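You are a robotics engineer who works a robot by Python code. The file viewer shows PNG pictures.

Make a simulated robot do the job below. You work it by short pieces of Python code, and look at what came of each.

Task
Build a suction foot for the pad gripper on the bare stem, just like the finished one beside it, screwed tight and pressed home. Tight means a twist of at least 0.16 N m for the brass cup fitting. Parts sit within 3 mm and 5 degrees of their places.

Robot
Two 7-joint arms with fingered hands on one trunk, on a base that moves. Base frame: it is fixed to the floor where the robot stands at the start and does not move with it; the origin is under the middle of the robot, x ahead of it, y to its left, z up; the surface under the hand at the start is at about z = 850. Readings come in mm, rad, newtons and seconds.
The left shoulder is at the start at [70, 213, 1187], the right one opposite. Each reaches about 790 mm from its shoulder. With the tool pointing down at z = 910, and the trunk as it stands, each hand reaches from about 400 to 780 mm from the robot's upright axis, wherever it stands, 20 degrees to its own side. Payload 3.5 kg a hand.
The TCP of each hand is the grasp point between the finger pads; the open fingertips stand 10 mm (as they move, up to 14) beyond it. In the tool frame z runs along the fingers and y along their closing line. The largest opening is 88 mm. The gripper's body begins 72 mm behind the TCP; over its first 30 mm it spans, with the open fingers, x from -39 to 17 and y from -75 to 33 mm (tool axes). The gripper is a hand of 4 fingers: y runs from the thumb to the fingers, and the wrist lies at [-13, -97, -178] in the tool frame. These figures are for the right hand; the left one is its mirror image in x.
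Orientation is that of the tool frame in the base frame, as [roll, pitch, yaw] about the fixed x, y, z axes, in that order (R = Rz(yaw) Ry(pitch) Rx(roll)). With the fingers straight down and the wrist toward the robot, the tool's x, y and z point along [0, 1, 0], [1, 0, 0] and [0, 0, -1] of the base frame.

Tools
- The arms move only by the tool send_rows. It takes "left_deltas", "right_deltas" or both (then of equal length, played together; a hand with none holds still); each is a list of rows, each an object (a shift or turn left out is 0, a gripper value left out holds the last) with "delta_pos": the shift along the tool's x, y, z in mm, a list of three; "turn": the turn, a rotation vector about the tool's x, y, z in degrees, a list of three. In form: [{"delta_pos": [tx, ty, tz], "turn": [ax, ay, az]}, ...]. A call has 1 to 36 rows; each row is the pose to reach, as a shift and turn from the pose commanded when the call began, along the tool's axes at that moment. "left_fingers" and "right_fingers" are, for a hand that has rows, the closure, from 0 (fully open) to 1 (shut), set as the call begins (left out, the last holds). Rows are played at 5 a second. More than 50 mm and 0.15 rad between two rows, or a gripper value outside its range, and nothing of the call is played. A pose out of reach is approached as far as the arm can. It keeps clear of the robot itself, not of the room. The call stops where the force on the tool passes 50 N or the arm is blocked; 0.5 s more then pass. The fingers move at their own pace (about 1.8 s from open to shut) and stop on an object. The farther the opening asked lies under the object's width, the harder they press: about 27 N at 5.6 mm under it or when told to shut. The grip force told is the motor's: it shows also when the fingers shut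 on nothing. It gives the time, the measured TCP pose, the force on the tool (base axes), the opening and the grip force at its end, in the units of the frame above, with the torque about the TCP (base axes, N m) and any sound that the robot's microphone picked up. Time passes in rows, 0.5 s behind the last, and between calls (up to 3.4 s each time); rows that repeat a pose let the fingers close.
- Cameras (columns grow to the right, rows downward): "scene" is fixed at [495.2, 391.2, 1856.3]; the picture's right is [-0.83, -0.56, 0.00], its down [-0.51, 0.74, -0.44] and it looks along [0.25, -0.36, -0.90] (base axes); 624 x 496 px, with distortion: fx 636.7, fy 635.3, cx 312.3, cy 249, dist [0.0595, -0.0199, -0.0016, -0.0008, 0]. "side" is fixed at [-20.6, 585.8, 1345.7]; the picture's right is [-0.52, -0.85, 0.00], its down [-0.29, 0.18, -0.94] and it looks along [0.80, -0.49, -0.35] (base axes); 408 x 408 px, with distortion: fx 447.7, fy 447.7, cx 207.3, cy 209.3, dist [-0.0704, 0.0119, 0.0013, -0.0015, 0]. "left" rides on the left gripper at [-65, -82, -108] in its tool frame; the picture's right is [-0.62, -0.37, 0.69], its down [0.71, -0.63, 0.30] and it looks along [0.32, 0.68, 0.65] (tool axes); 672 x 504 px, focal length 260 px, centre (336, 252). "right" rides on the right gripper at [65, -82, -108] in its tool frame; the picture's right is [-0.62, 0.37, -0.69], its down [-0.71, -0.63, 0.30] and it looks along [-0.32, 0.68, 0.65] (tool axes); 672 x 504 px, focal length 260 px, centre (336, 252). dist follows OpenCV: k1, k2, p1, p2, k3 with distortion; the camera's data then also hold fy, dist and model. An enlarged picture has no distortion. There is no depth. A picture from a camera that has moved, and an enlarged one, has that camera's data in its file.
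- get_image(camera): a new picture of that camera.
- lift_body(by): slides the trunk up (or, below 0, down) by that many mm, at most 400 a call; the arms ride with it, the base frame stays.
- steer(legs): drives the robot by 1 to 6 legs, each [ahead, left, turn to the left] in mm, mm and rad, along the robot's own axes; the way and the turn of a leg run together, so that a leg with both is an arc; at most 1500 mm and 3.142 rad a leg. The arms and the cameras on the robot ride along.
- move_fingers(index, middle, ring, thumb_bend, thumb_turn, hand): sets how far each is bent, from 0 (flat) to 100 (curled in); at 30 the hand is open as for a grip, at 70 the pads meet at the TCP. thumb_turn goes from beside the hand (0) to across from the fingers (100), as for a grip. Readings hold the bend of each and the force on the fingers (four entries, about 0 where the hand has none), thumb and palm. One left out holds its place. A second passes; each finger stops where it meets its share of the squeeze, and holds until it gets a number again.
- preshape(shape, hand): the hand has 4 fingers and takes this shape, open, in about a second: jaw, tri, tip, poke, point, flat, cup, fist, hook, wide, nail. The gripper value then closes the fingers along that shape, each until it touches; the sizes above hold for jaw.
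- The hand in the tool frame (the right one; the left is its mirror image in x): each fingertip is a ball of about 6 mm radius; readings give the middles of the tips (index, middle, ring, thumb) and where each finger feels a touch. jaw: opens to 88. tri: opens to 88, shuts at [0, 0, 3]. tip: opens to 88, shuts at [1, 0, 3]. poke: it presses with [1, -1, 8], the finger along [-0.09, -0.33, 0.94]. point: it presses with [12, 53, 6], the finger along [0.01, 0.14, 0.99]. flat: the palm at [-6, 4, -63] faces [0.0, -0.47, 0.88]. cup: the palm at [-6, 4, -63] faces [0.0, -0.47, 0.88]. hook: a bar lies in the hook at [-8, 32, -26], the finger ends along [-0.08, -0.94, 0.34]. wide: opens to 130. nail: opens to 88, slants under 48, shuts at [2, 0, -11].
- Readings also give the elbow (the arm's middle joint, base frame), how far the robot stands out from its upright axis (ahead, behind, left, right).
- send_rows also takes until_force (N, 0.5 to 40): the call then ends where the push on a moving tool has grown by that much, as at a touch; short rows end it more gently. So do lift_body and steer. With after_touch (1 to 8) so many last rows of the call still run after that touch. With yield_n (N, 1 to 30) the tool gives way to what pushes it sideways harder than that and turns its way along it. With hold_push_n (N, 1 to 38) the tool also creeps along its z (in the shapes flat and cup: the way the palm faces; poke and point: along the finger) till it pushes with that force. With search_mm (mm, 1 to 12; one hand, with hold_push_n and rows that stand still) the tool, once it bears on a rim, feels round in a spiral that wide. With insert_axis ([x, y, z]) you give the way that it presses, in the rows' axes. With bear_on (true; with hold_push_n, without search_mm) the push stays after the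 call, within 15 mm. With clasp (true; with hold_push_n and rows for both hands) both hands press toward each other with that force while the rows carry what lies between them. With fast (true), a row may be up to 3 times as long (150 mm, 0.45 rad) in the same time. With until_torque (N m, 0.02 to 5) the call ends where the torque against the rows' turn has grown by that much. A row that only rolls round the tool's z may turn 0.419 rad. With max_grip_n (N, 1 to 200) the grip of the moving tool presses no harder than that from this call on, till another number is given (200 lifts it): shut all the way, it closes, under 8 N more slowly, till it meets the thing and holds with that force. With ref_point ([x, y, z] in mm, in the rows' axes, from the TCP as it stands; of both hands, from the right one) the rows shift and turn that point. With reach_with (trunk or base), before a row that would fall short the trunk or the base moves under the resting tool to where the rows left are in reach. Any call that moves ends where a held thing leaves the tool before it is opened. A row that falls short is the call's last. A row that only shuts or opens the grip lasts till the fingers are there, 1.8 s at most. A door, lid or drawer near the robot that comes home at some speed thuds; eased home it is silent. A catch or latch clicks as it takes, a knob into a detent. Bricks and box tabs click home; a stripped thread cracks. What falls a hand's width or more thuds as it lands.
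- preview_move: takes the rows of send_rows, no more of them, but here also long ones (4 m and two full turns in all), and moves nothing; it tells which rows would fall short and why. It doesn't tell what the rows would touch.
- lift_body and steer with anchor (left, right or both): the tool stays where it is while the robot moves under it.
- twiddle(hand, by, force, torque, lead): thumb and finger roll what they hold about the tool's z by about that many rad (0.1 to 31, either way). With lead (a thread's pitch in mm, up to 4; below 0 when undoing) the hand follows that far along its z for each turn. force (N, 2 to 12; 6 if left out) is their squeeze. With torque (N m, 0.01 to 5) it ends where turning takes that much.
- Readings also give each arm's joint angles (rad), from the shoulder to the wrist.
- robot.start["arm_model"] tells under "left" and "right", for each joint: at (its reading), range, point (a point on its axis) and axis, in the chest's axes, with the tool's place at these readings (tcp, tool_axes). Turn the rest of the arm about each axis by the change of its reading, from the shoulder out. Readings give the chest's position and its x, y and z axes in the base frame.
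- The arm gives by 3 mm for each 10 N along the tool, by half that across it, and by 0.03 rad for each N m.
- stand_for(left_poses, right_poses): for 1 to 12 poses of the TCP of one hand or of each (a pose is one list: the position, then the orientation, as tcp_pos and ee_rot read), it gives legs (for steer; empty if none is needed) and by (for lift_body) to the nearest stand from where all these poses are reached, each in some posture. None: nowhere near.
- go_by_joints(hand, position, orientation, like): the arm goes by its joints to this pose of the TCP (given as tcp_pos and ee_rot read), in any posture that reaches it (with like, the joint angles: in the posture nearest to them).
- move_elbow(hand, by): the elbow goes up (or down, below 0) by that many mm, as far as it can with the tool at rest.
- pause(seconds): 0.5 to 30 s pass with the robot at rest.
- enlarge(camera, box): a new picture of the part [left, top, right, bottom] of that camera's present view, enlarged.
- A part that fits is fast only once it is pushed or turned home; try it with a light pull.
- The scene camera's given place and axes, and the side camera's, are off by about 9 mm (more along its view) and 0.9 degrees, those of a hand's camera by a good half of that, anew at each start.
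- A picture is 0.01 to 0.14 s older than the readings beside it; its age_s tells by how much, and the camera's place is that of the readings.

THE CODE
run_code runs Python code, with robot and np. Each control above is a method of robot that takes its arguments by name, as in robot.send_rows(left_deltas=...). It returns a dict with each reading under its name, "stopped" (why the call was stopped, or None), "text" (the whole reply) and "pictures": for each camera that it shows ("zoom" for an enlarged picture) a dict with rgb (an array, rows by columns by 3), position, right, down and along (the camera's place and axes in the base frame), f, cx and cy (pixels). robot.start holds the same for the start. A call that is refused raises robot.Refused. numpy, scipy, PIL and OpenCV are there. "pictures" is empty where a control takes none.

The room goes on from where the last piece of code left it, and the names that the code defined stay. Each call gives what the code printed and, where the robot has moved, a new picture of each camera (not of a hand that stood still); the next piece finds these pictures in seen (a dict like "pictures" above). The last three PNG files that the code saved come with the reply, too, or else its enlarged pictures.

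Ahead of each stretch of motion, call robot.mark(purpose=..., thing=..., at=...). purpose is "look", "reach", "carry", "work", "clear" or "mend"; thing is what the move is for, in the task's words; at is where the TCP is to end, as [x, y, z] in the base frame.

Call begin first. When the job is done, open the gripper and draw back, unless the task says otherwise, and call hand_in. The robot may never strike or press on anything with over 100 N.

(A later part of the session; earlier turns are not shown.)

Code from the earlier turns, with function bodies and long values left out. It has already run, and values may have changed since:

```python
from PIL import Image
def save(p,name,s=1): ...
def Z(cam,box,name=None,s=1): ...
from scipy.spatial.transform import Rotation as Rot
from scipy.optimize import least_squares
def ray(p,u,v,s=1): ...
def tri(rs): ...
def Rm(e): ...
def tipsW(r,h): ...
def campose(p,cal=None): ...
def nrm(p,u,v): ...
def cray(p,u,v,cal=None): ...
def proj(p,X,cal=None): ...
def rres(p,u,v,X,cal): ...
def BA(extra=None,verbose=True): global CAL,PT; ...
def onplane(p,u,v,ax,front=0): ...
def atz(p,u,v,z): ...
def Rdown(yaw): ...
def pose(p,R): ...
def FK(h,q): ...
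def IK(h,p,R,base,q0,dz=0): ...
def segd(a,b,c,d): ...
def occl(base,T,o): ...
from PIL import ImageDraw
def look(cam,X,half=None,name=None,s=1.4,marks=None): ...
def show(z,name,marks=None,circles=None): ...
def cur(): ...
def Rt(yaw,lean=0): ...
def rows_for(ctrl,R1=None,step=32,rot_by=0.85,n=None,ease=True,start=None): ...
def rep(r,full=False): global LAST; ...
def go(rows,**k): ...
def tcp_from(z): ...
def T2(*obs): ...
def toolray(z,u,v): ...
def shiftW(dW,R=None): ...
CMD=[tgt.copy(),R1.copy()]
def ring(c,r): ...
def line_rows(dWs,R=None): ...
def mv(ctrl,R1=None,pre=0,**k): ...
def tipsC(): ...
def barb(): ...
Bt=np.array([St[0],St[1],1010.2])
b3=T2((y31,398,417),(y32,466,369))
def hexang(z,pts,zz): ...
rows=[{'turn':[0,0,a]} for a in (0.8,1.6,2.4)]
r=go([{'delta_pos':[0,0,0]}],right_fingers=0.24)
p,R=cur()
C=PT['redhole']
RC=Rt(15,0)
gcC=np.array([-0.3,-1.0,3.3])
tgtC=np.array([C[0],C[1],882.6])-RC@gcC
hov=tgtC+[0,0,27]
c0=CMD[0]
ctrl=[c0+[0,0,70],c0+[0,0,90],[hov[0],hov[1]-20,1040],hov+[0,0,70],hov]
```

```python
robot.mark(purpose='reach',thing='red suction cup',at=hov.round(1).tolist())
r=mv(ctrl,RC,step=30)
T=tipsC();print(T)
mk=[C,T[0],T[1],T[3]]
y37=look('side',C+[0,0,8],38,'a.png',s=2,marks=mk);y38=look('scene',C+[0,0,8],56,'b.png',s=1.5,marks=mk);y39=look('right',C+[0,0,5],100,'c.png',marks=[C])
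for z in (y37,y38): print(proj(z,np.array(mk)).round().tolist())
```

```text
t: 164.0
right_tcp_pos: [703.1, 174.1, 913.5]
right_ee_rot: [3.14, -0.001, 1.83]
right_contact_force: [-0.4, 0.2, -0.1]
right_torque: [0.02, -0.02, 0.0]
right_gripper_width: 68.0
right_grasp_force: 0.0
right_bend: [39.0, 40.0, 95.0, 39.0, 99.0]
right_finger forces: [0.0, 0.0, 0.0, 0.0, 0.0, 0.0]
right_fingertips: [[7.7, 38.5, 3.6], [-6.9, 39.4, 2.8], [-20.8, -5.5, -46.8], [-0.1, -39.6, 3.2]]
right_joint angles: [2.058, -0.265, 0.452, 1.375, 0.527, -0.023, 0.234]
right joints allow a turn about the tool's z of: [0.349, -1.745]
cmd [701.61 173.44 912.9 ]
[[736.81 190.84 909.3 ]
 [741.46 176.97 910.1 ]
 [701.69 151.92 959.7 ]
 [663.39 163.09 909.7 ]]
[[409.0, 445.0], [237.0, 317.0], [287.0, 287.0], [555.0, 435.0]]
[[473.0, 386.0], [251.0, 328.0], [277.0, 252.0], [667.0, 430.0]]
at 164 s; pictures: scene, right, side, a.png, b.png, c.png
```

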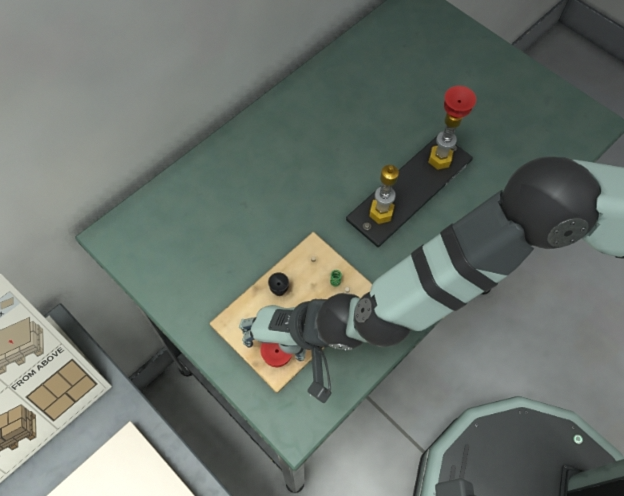

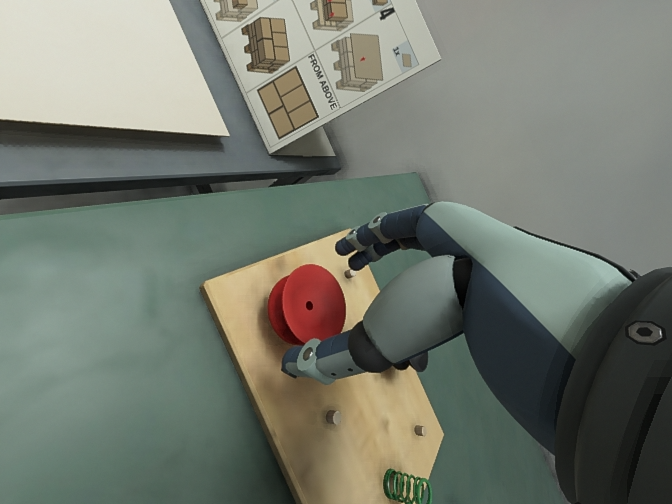

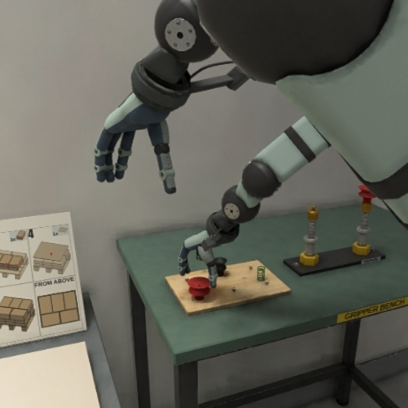

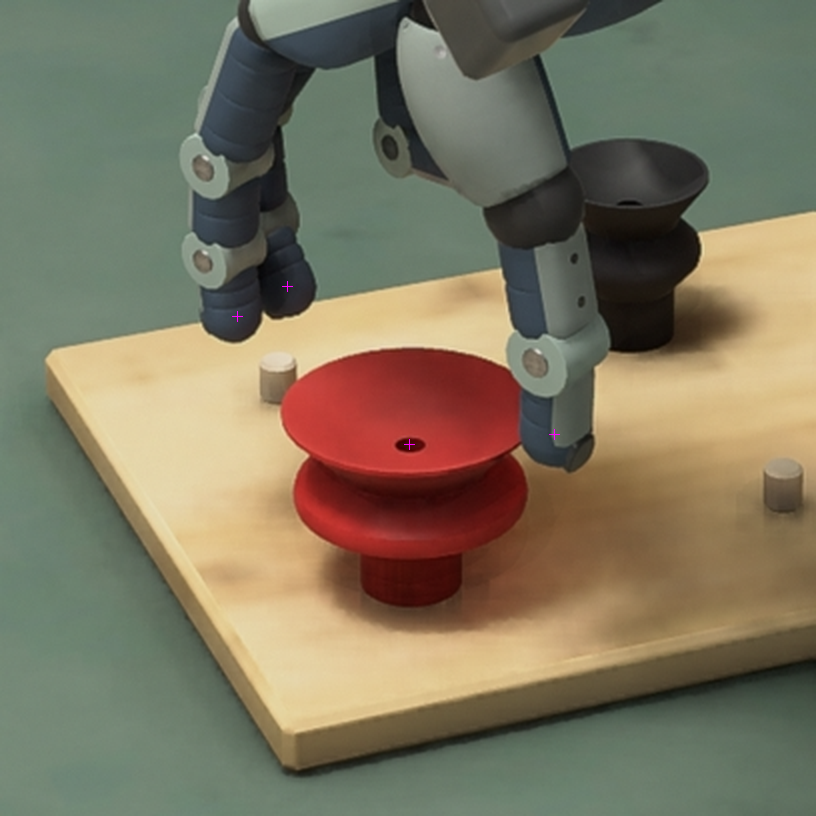

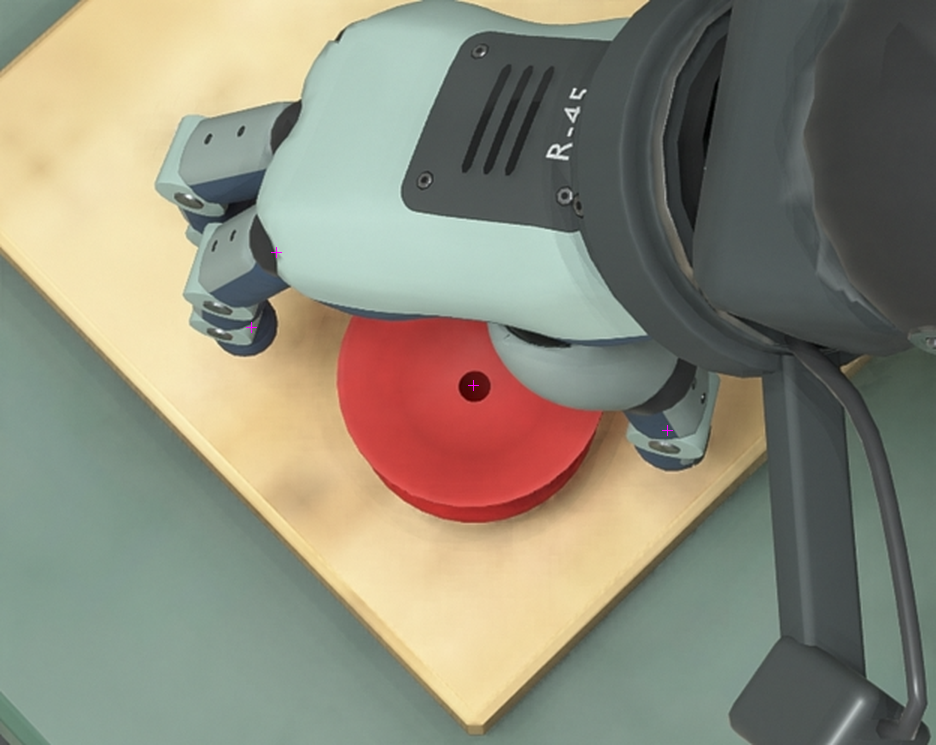

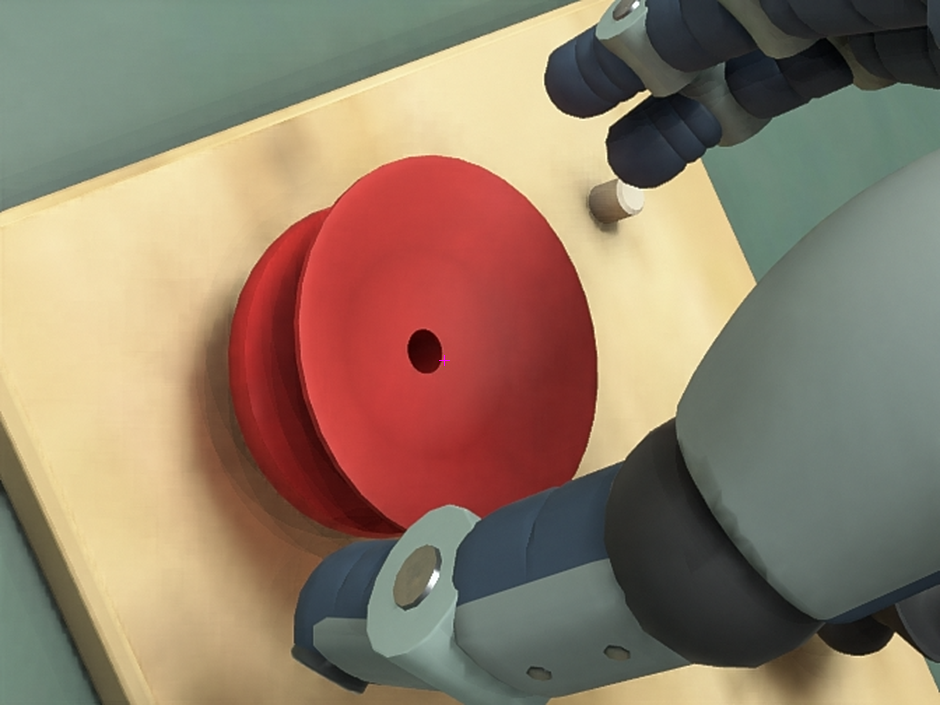

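```python
ti=T2((y37,232,312),(y38,247,326));tt=T2((y37,552,434),(y38,668,437));print(ti,tt)
err=((ti[0]-T[0])+(tt[0]-T[3]))/2;print(err)
t=tgtC-err
robot.mark(purpose='reach',thing='red suction cup',at=t.round(1).tolist())
r=mv([t],n=4)
r=go([{'delta_pos':[0,0,0]}],right_fingers=1.0,max_grip_n=12)
y37=look('side',C+[0,0,0],34,'a.png',s=2,marks=[C]);y38=look('scene',C,52,'b.png',s=1.5,marks=[C]);y39=look('right',C,100,'c.png')
```

```text
(array([737.47, 191.42, 910.24]), [0.2, 0.2]) (array([662.4 , 164.29, 910.67]), [0.0, 0.0])
[-0.16  0.88  0.96]
t: 165.3
right_tcp_pos: [704.7, 173.3, 884.7]
right_ee_rot: [-3.141, -0.001, 1.83]
right_contact_force: [0.4, 0.1, -0.5]
right_torque: [-0.01, 0.01, -0.03]
right_gripper_width: 68.0
right_grasp_force: 0.1
right_bend: [39.0, 40.0, 95.0, 39.0, 99.0]
right_finger forces: [0.1, 0.0, 0.1, 0.0, 0.1, 0.1]
right_fingertips: [[7.7, 38.5, 3.6], [-6.9, 39.4, 2.8], [-20.8, -5.5, -46.8], [-0.1, -39.6, 3.2]]
right_joint angles: [1.967, -0.237, 0.489, 1.33, 0.571, 0.035, 0.18]
right joints allow a turn about the tool's z of: [0.524, -1.745]
cmd [701.78 172.56 884.94]
t: 167.0
right_tcp_pos: [704.6, 173.3, 884.9]
right_ee_rot: [-3.141, -0.001, 1.83]
right_contact_force: [0.0, 0.0, -1.1]
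right_mean force: [-0.18, 0.08, 0.19]
right_torque: [0.01, 0.03, -0.02]
right_gripper_width: 41.9
right_grasp_force: 5.0
right_bend: [53.0, 52.0, 95.0, 48.0, 100.0]
right_finger forces: [1.0, 0.1, 0.0, 0.1, 0.9, 0.0]
right_fingertips: [[6.9, 23.2, 4.0], [-8.3, 24.6, 2.7], [-20.8, -5.5, -46.8], [0.2, -31.1, 2.5]]
right_touch: [[6.0, 18.9, 3.2], -, -, [0.9, -25.8, 3.5]]
right_joint angles: [1.967, -0.237, 0.489, 1.33, 0.571, 0.035, 0.18]
right joints allow a turn about the tool's z of: [0.524, -1.745]
at 167 s; pictures: scene, right, side, a.png, b.png, c.png
```

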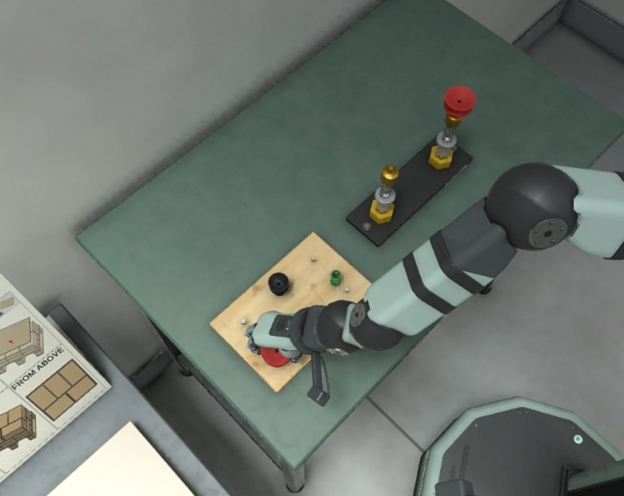

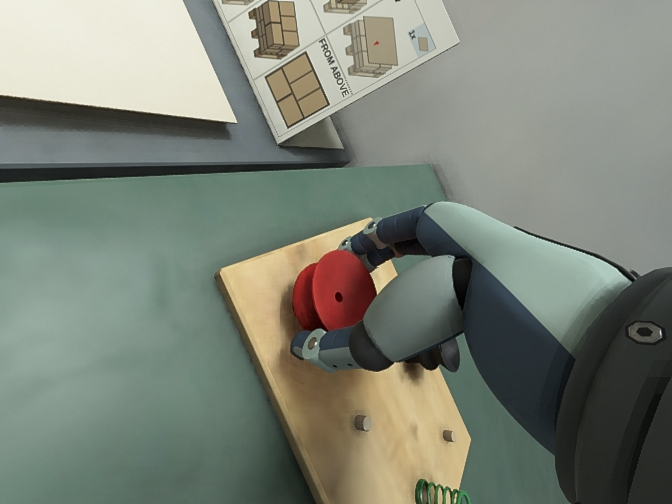

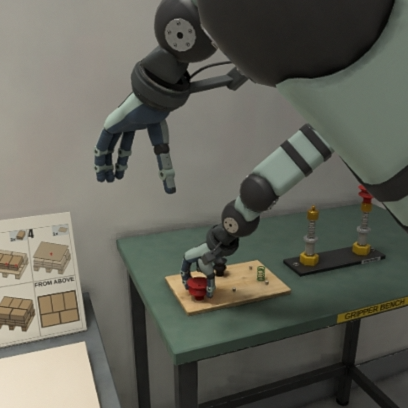

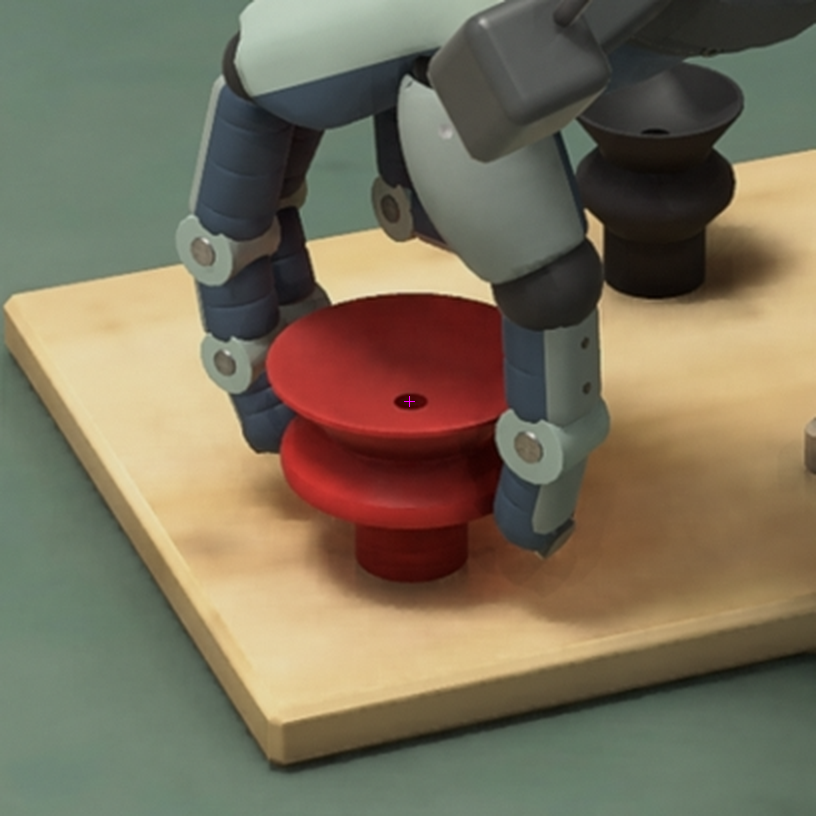

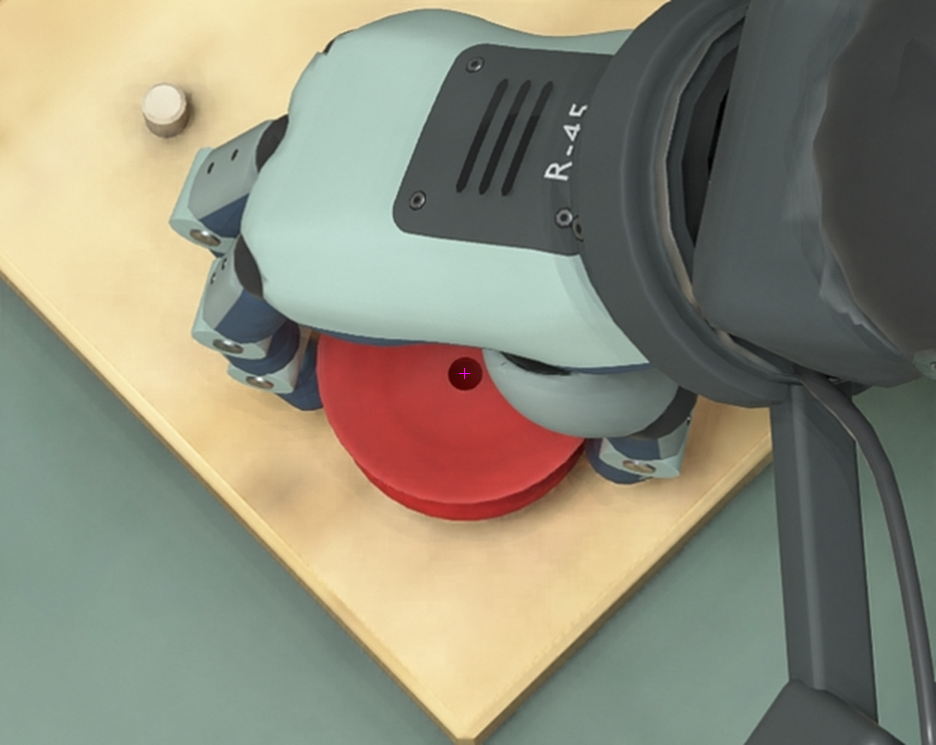

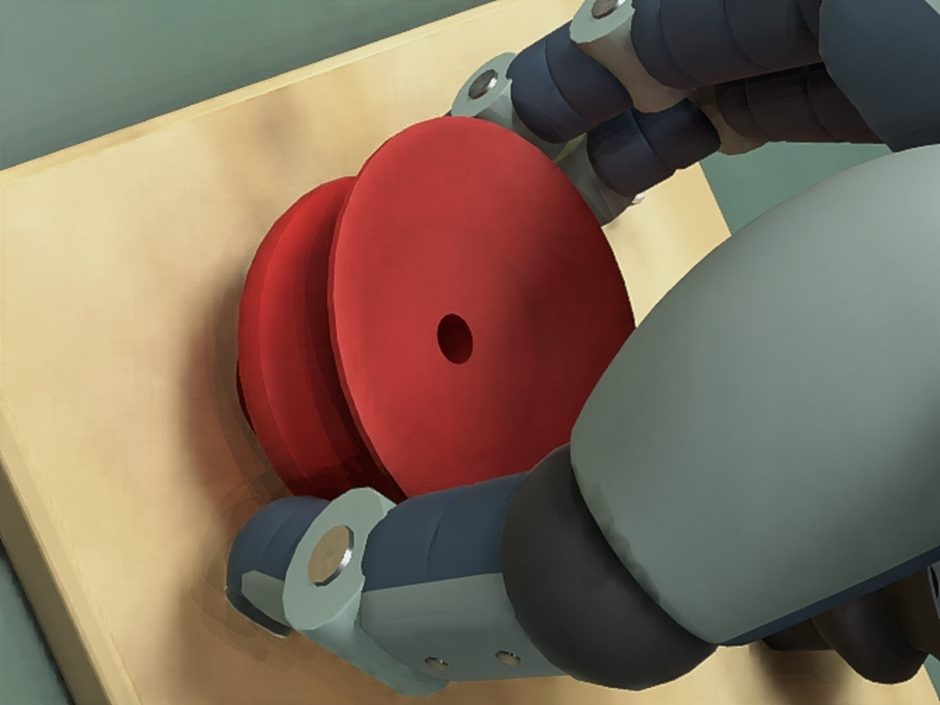

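```python
r=go([{'delta_pos':[0,0,0]}]*2,right_fingers=1.0,max_grip_n=14)
y37=look('side',C+[0,0,0],34,s=2);y38=look('scene',C,52,s=1.5);y39=look('right',C,100,'c.png')
cs=[ring([C[0],C[1],900.2],25),ring([C[0],C[1],862.6],10)]
show(y37,'a.png',[C],cs);show(y38,'b.png',[C],cs)
```

```text
t: 167.9
right_tcp_pos: [704.4, 173.1, 884.7]
right_ee_rot: [-3.141, -0.001, 1.83]
right_contact_force: [-0.7, -0.3, 0.3]
right_mean force: [0.0, -0.32, 0.07]
right_torque: [0.0, 0.01, -0.01]
right_gripper_width: 37.2
right_grasp_force: 13.4
right_bend: [55.0, 55.0, 99.0, 53.0, 100.0]
right_finger forces: [6.9, 6.3, 0.0, 0.0, 14.5, 0.0]
right_fingertips: [[8.9, 23.9, 3.0], [-6.5, 23.3, 2.9], [-20.7, -5.8, -51.2], [0.2, -28.0, 2.0]]
right_touch: [[6.4, 20.2, 1.4], [-6.4, 19.3, 1.9], -, [0.4, -25.5, 2.2]]
right_joint angles: [1.967, -0.237, 0.489, 1.33, 0.571, 0.035, 0.18]
right joints allow a turn about the tool's z of: [0.524, -1.745]
at 168 s; pictures: scene, right, side, c.png, a.png, b.png
```

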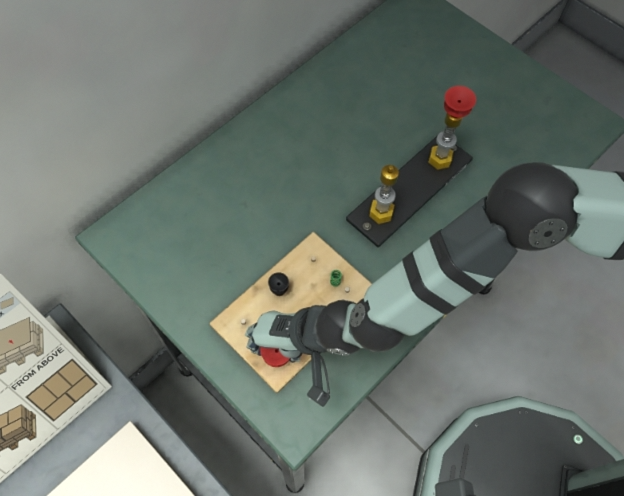

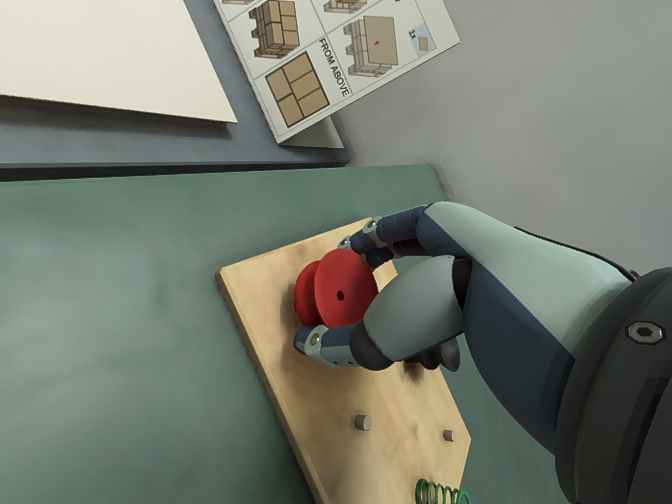

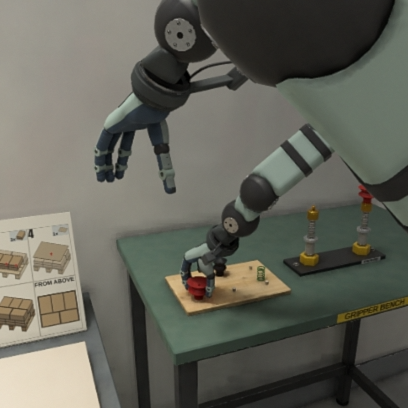

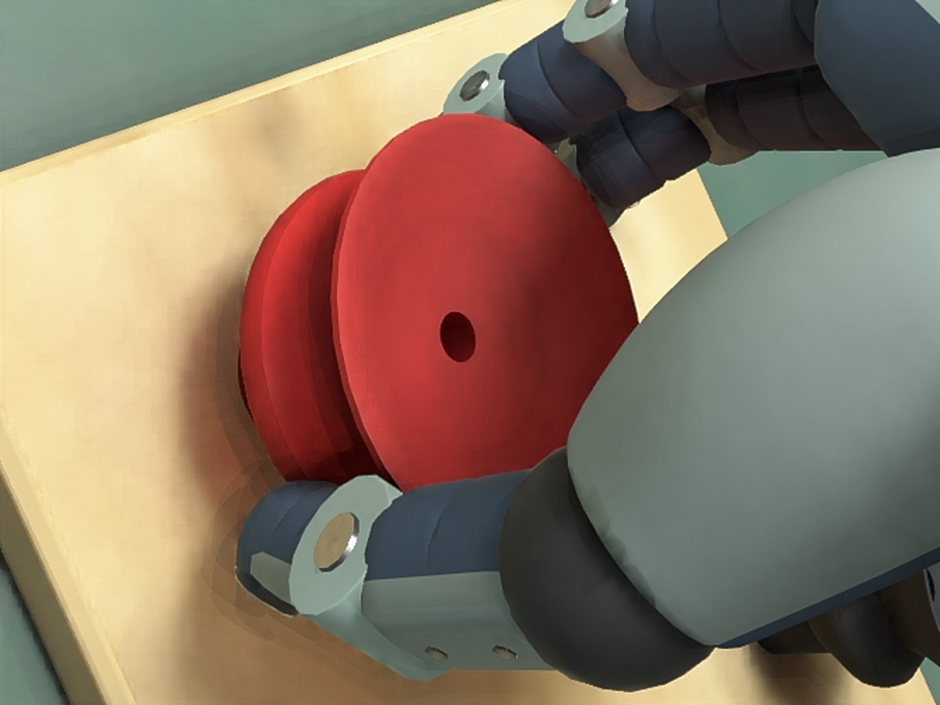

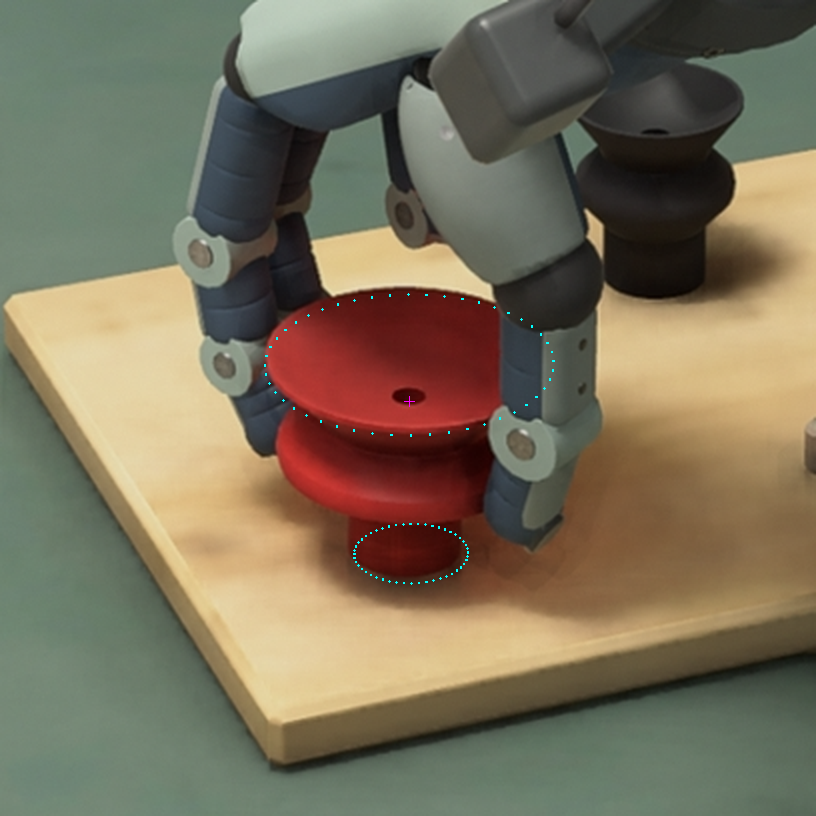

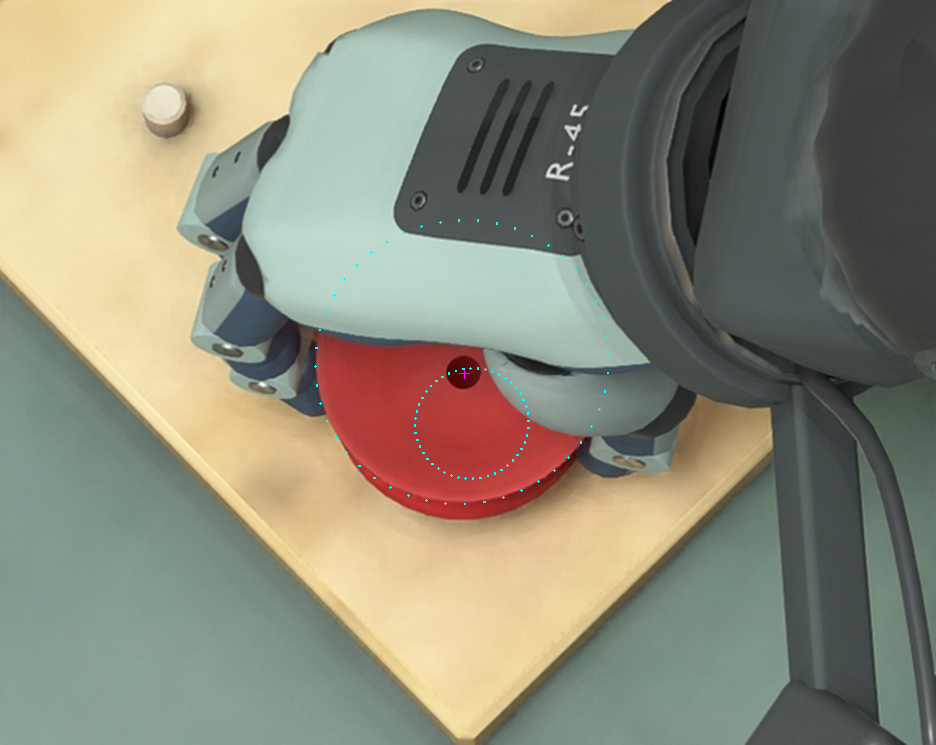

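```python
ch=T2((y37,408,396),(y38,463,372));print(ch)
off=ch[0]-CMD[0];print(off)
Bt=b3[0].copy()
tgt=Bt+[0,0,30.1+5.5]-off+[0.8,0,0]
c0=CMD[0]
ctrl=[c0+[0,0,120],c0+[0,0,170],[tgt[0],tgt[1]+30,1095],tgt+[0,0,55],tgt]
W=np.array([CMD[0]+CMD[1]@np.array(x['delta_pos']) for x in rows_for(ctrl,CMD[1],start=tuple(CMD),step=27)]);print(W.round())
robot.mark(purpose='carry',thing='red suction cup',at=tgt.round(1).tolist())
r=mv(ctrl,step=27)
def cupview():
    return look('side',Bt+[0,0,10],22,s=2),look('scene',Bt+[0,0,14],40,s=1.5)
y40,y41=cupview();y42=look('right',Bt+[0,0,20],100,'c.png')
cs=[ring(Bt+[0,0,5.5+37.5],25),ring(Bt+[0,0,5.5],10),ring(Bt,3.2)]
show(y40,'a.png',[Bt+[0,0,35.6]],cs);show(y41,'b.png',[Bt+[0,0,35.6]],cs)
```

```text
(array([700.83, 173.11, 893.8 ]), [0.1, 0.1])
[-0.95  0.55  8.86]
[[ 702.  173.  895.]
 [ 702.  172.  911.]
 [ 702.  171.  932.]
 [ 702.  166.  958.]
 [ 702.  154.  985.]
 [ 703.  132. 1009.]
 [ 703.  104. 1028.]
 [ 704.   72. 1044.]
 [ 704.   37. 1056.]
 [ 705.    3. 1065.]
 [ 705.  -31. 1071.]
 [ 706.  -63. 1075.]
 [ 706.  -93. 1075.]
 [ 707. -118. 1072.]
 [ 707. -137. 1061.]
 [ 707. -143. 1046.]
 [ 707. -143. 1036.]]
t: 171.8
right_tcp_pos: [706.7, -143.0, 1035.4]
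right_ee_rot: [3.14, -0.002, 1.83]
right_contact_force: [-0.6, 0.4, 0.5]
right_torque: [-0.02, -0.01, 0.02]
right_gripper_width: 30.4
right_grasp_force: 13.5
right_bend: [57.0, 62.0, 100.0, 53.0, 100.0]
right_finger forces: [10.6, 3.9, 0.1, 0.0, 14.1, 0.0]
right_fingertips: [[6.8, 19.5, 2.9], [-7.1, 16.0, 1.7], [-21.2, -3.8, -55.0], [0.3, -23.5, 2.6]]
right_touch: [[8.3, 24.2, -9.9], [-5.1, 14.3, 0.1], -, [0.9, -25.0, -18.3]]
right_joint angles: [2.74, 0.606, 0.105, 2.047, 0.417, 0.037, -0.426]
right joints allow a turn about the tool's z of: [4.189, -3.84]
cmd [ 707.05 -143.16 1036.43]
at 172 s; pictures: scene, right, side, c.png, a.png, b.png
```

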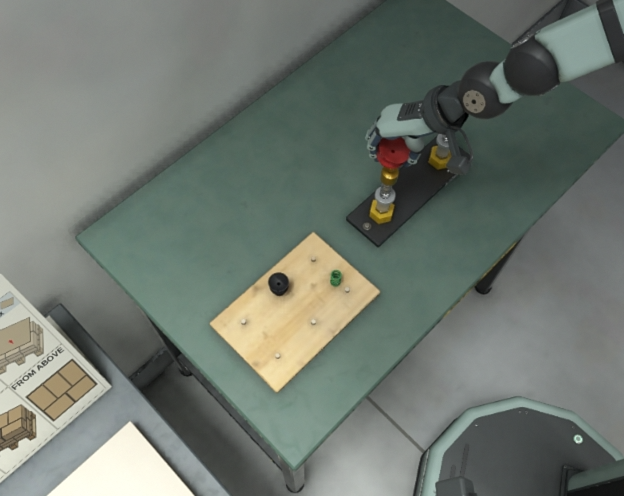

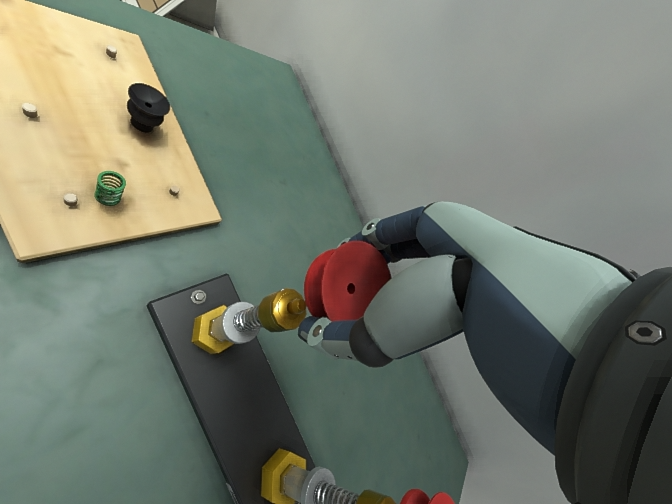

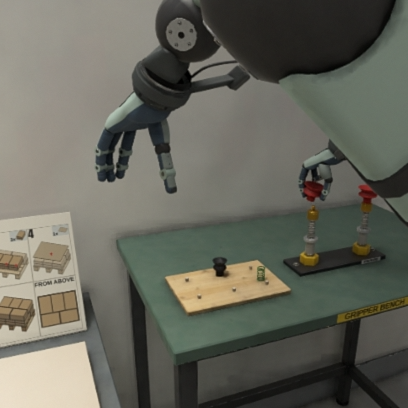

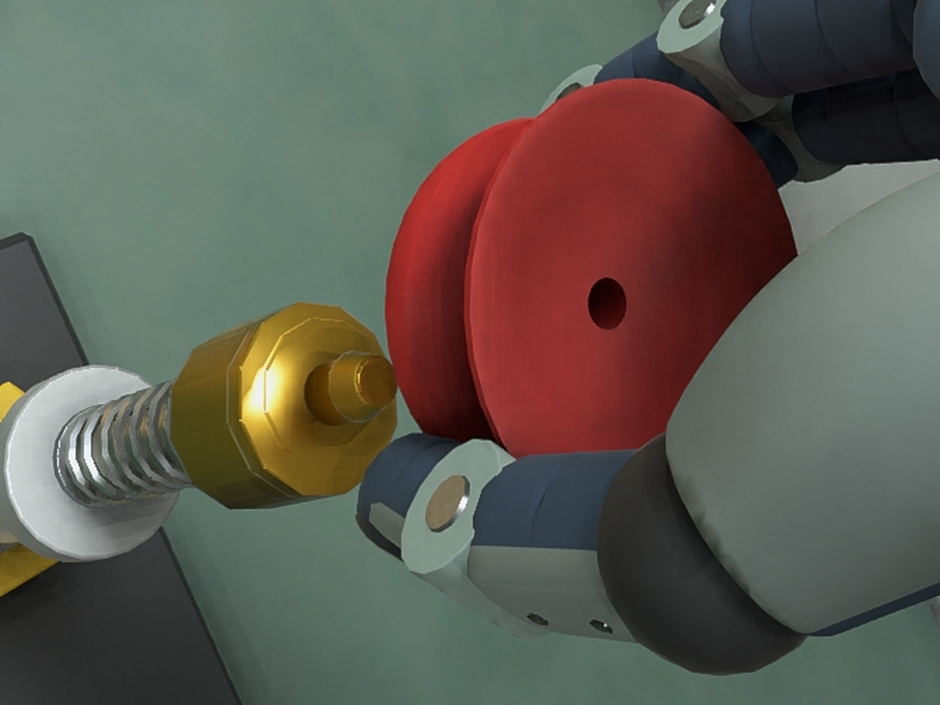

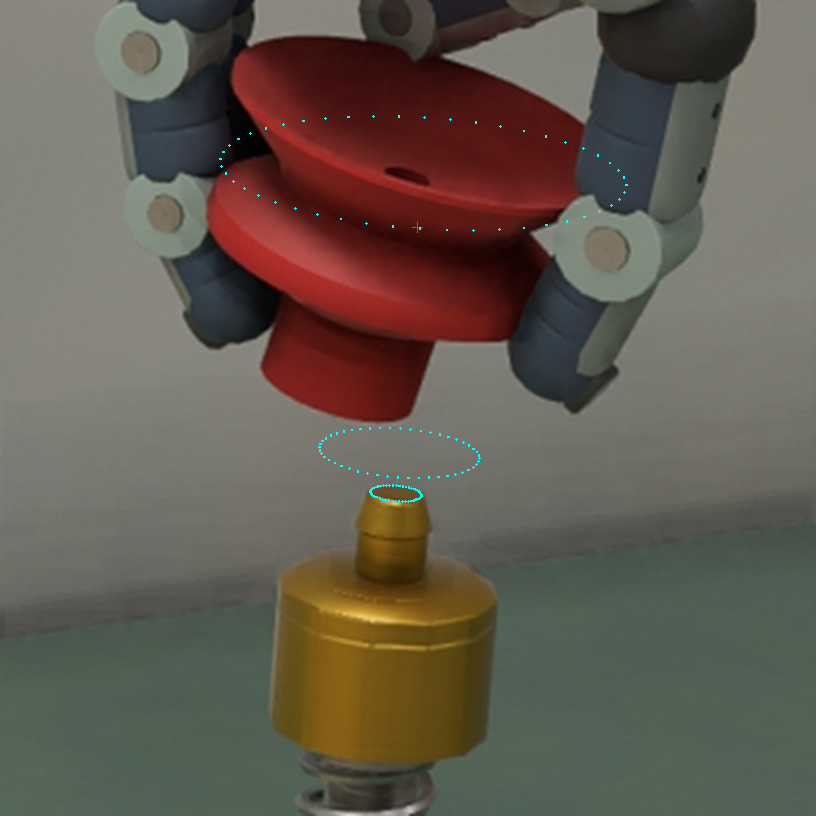

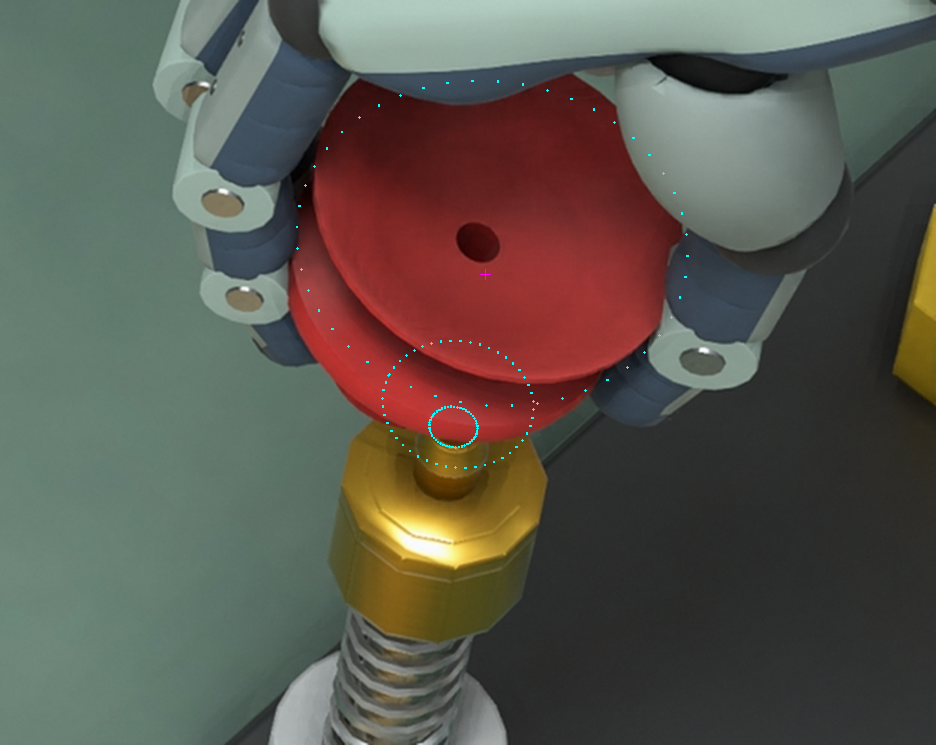

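```python
def circ(c,a,h,rad,n=720):
    e1=np.cross(a,[1,0,0]);e1/=np.linalg.norm(e1);e2=np.cross(a,e1);t=np.linspace(0,2*np.pi,n)[:,None]
    return c+a*h+rad*(np.cos(t)*e1+np.sin(t)*e2)
def fitcup(holes,edges,c0):
    def ax(x): a=np.array([x[3],x[4],1.]);return a/np.linalg.norm(a)
    def f(x):
        c=x[:3];a=ax(x);r=[]
        for z,u,v in holes: r+=list((proj(z,c)[0]-[u,v])*1.5)
        for z,h,rad,pts in edges:
            P=proj(z,circ(c,a,h,rad));D=np.diff(P,axis=0);N=np.c_[-D[:,1],D[:,0]];N/=np.linalg.norm(N,axis=1)[:,None]
            for q in pts:
                i=np.argmin(np.linalg.norm(P[:-1]-q,axis=1));r.append((np.array(q)-P[i])@N[i])
        return np.array(r)
    s=least_squares(f,np.r_[c0,0,0],loss='soft_l1',f_scale=2,x_scale=[1,1,1,.03,.03]);print(s.fun.round(0))
    return s.x[:3],ax(s.x)
def showcup(z,name,c,a):
    s=z['s'];im=Image.fromarray(z['rgb']);im=im.resize((int(im.width*s),int(im.height*s)),Image.LANCZOS);d=ImageDraw.Draw(im)
    for h,rad in((7.3,25),(-30.1,10),(0,2.9)):
        for u,v in proj(z,circ(c,a,h,rad,60)): d.ellipse([u-.8,v-.8,u+.8,v+.8],fill=(0,255,255))
    im.save(name)
c,a=fitcup([(y40,407,176),(y41,478,242)],
 [(y40,7.3,25,[(232,72),(241,47),(280,37),(340,40),(480,72),(540,99),(580,124),(400,192),(480,208),(555,210)]),
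  (y40,-30.1,10,[(262,370),(290,396),(330,413),(375,421),(410,414)]),
  (y41,7.3,25,[(314,180),(322,235),(350,290),(400,338),(460,370),(530,383),(600,371),(330,115),(360,78)])],Bt+[0,0,41])
print(c,a,np.degrees(np.arccos(a[2])),'bottom',c-30.1*a,c-30.1*a-Bt,'tool',CMD[1].T@a)
showcup(y40,'a.png',c,a);showcup(y41,'b.png',c,a)
```

```text
[ 2. -1. -1.  1. -0.  5.  2. -2. -0. -0. -1.  4.  0. -3. -1. -0. -0. -1.  0. -3. -1.  1.  0. -0. -1. -1. -2. -1.]
[ 706.88 -141.78 1052.01] [-0.22 -0.1   0.97] 13.818283973615618 bottom [ 713.36 -138.66 1022.79] [ 8.05  3.95 13.1 ] tool [-0.04 -0.23 -0.97]
at 172 s; pictures: a.png, b.png
```

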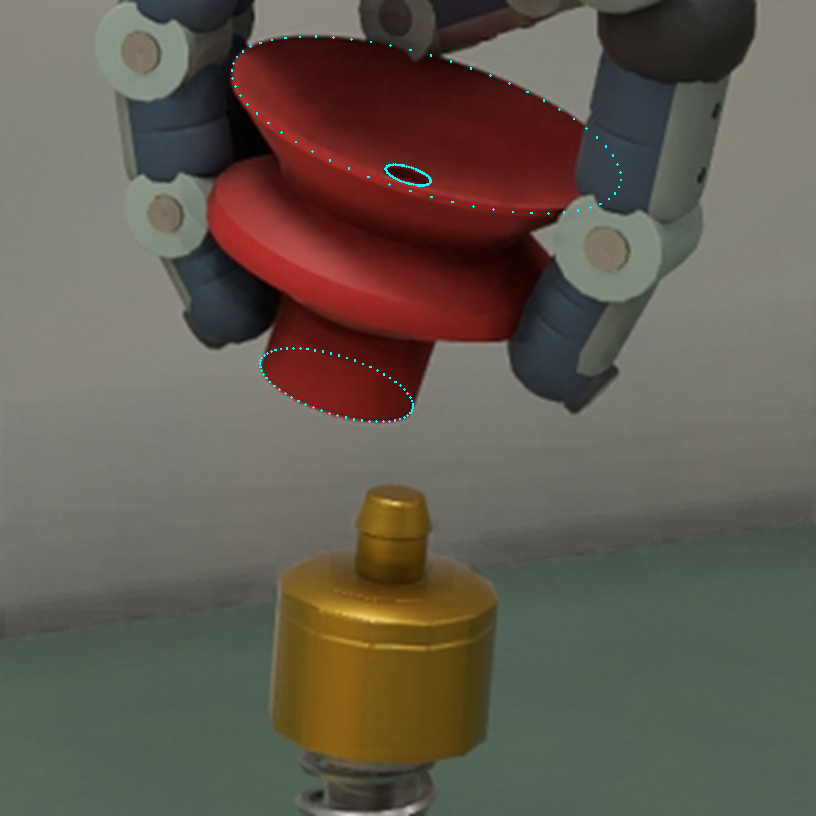

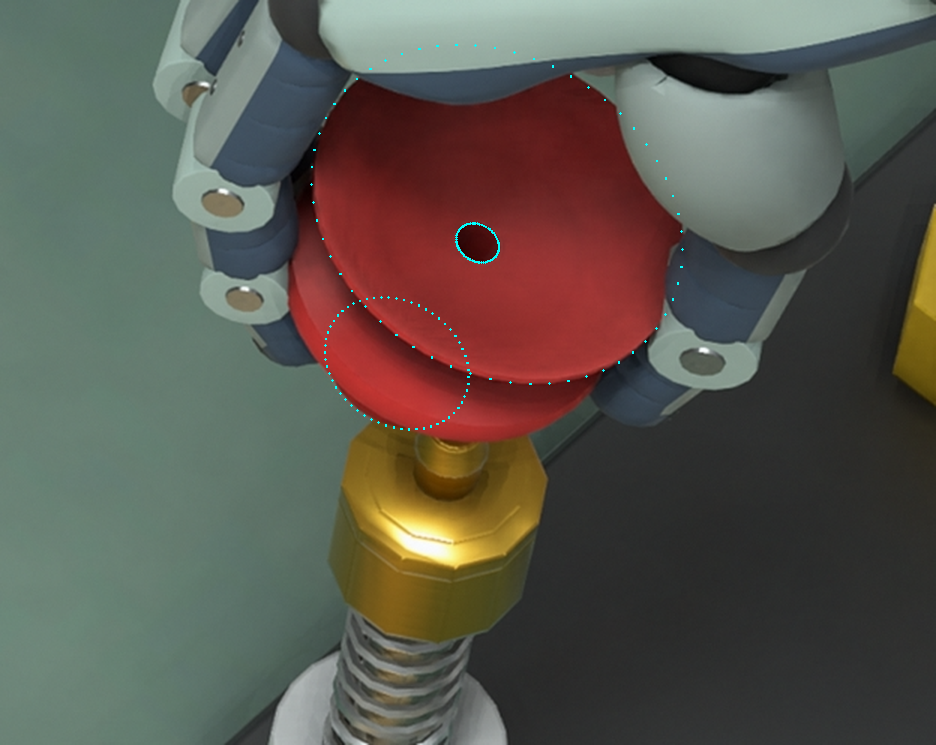

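```python
def upright(c,a,gap):
    ax=np.cross(a,[0,0,1.]);Rw=Rot.from_rotvec(ax/np.linalg.norm(ax)*np.arccos(a[2])).as_matrix()
    b=c-30.1*a
    return Bt+[0,0,gap]+Rw@(CMD[0]-b),Rw@CMD[1]
t,R1=upright(c,a,3.0)
mv([t],R1,n=5,rot_by=1.0,dry=True)
robot.mark(purpose='carry',thing='red suction cup',at=t.round(1).tolist())
r=mv([t],R1,n=5,rot_by=1.0)
y40,y41=cupview()
showcup(y40,'a.png',Bt+[0,0,33.1],np.array([0,1e-4,1.]));showcup(y41,'b.png',Bt+[0,0,33.1],np.array([0,1e-4,1.]))
```

```text
[[ 706. -143. 1035.]
 [ 705. -144. 1033.]
 [ 704. -145. 1031.]
 [ 703. -145. 1029.]
 [ 702. -146. 1028.]]
every row is in reach
right fingertips at the last pose, as now bent (base frame): [[720.0, -134.0, 1019.0], [720.0, -149.0, 1021.0], [717.0, -161.0, 1082.0], [681.0, -151.0, 1030.0]]
t: 173.3
right_tcp_pos: [703.5, -144.9, 1025.7]
right_ee_rot: [-2.905, 0.037, 1.835]
right_contact_force: [-0.3, -0.2, -1.2]
right_torque: [-0.04, -0.01, -0.01]
right_gripper_width: 30.0
right_grasp_force: 14.6
right_bend: [57.0, 62.0, 100.0, 54.0, 100.0]
right_finger forces: [10.7, 4.6, 0.2, 0.1, 14.3, 0.1]
right_fingertips: [[6.8, 19.5, 2.9], [-7.1, 16.0, 1.7], [-22.1, -2.5, -54.6], [-0.1, -23.0, 2.1]]
right_touch: [[8.1, 24.3, -9.5], [-5.0, 15.1, -0.2], -, [1.5, -24.9, -18.0]]
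right_joint angles: [2.634, 0.492, 0.145, 1.874, 0.487, -0.267, -0.415]
right joints allow a turn about the tool's z of: [1.92, -2.443]
cmd [ 702.13 -145.6  1027.76]
at 173 s; pictures: scene, right, side, a.png, b.png
```

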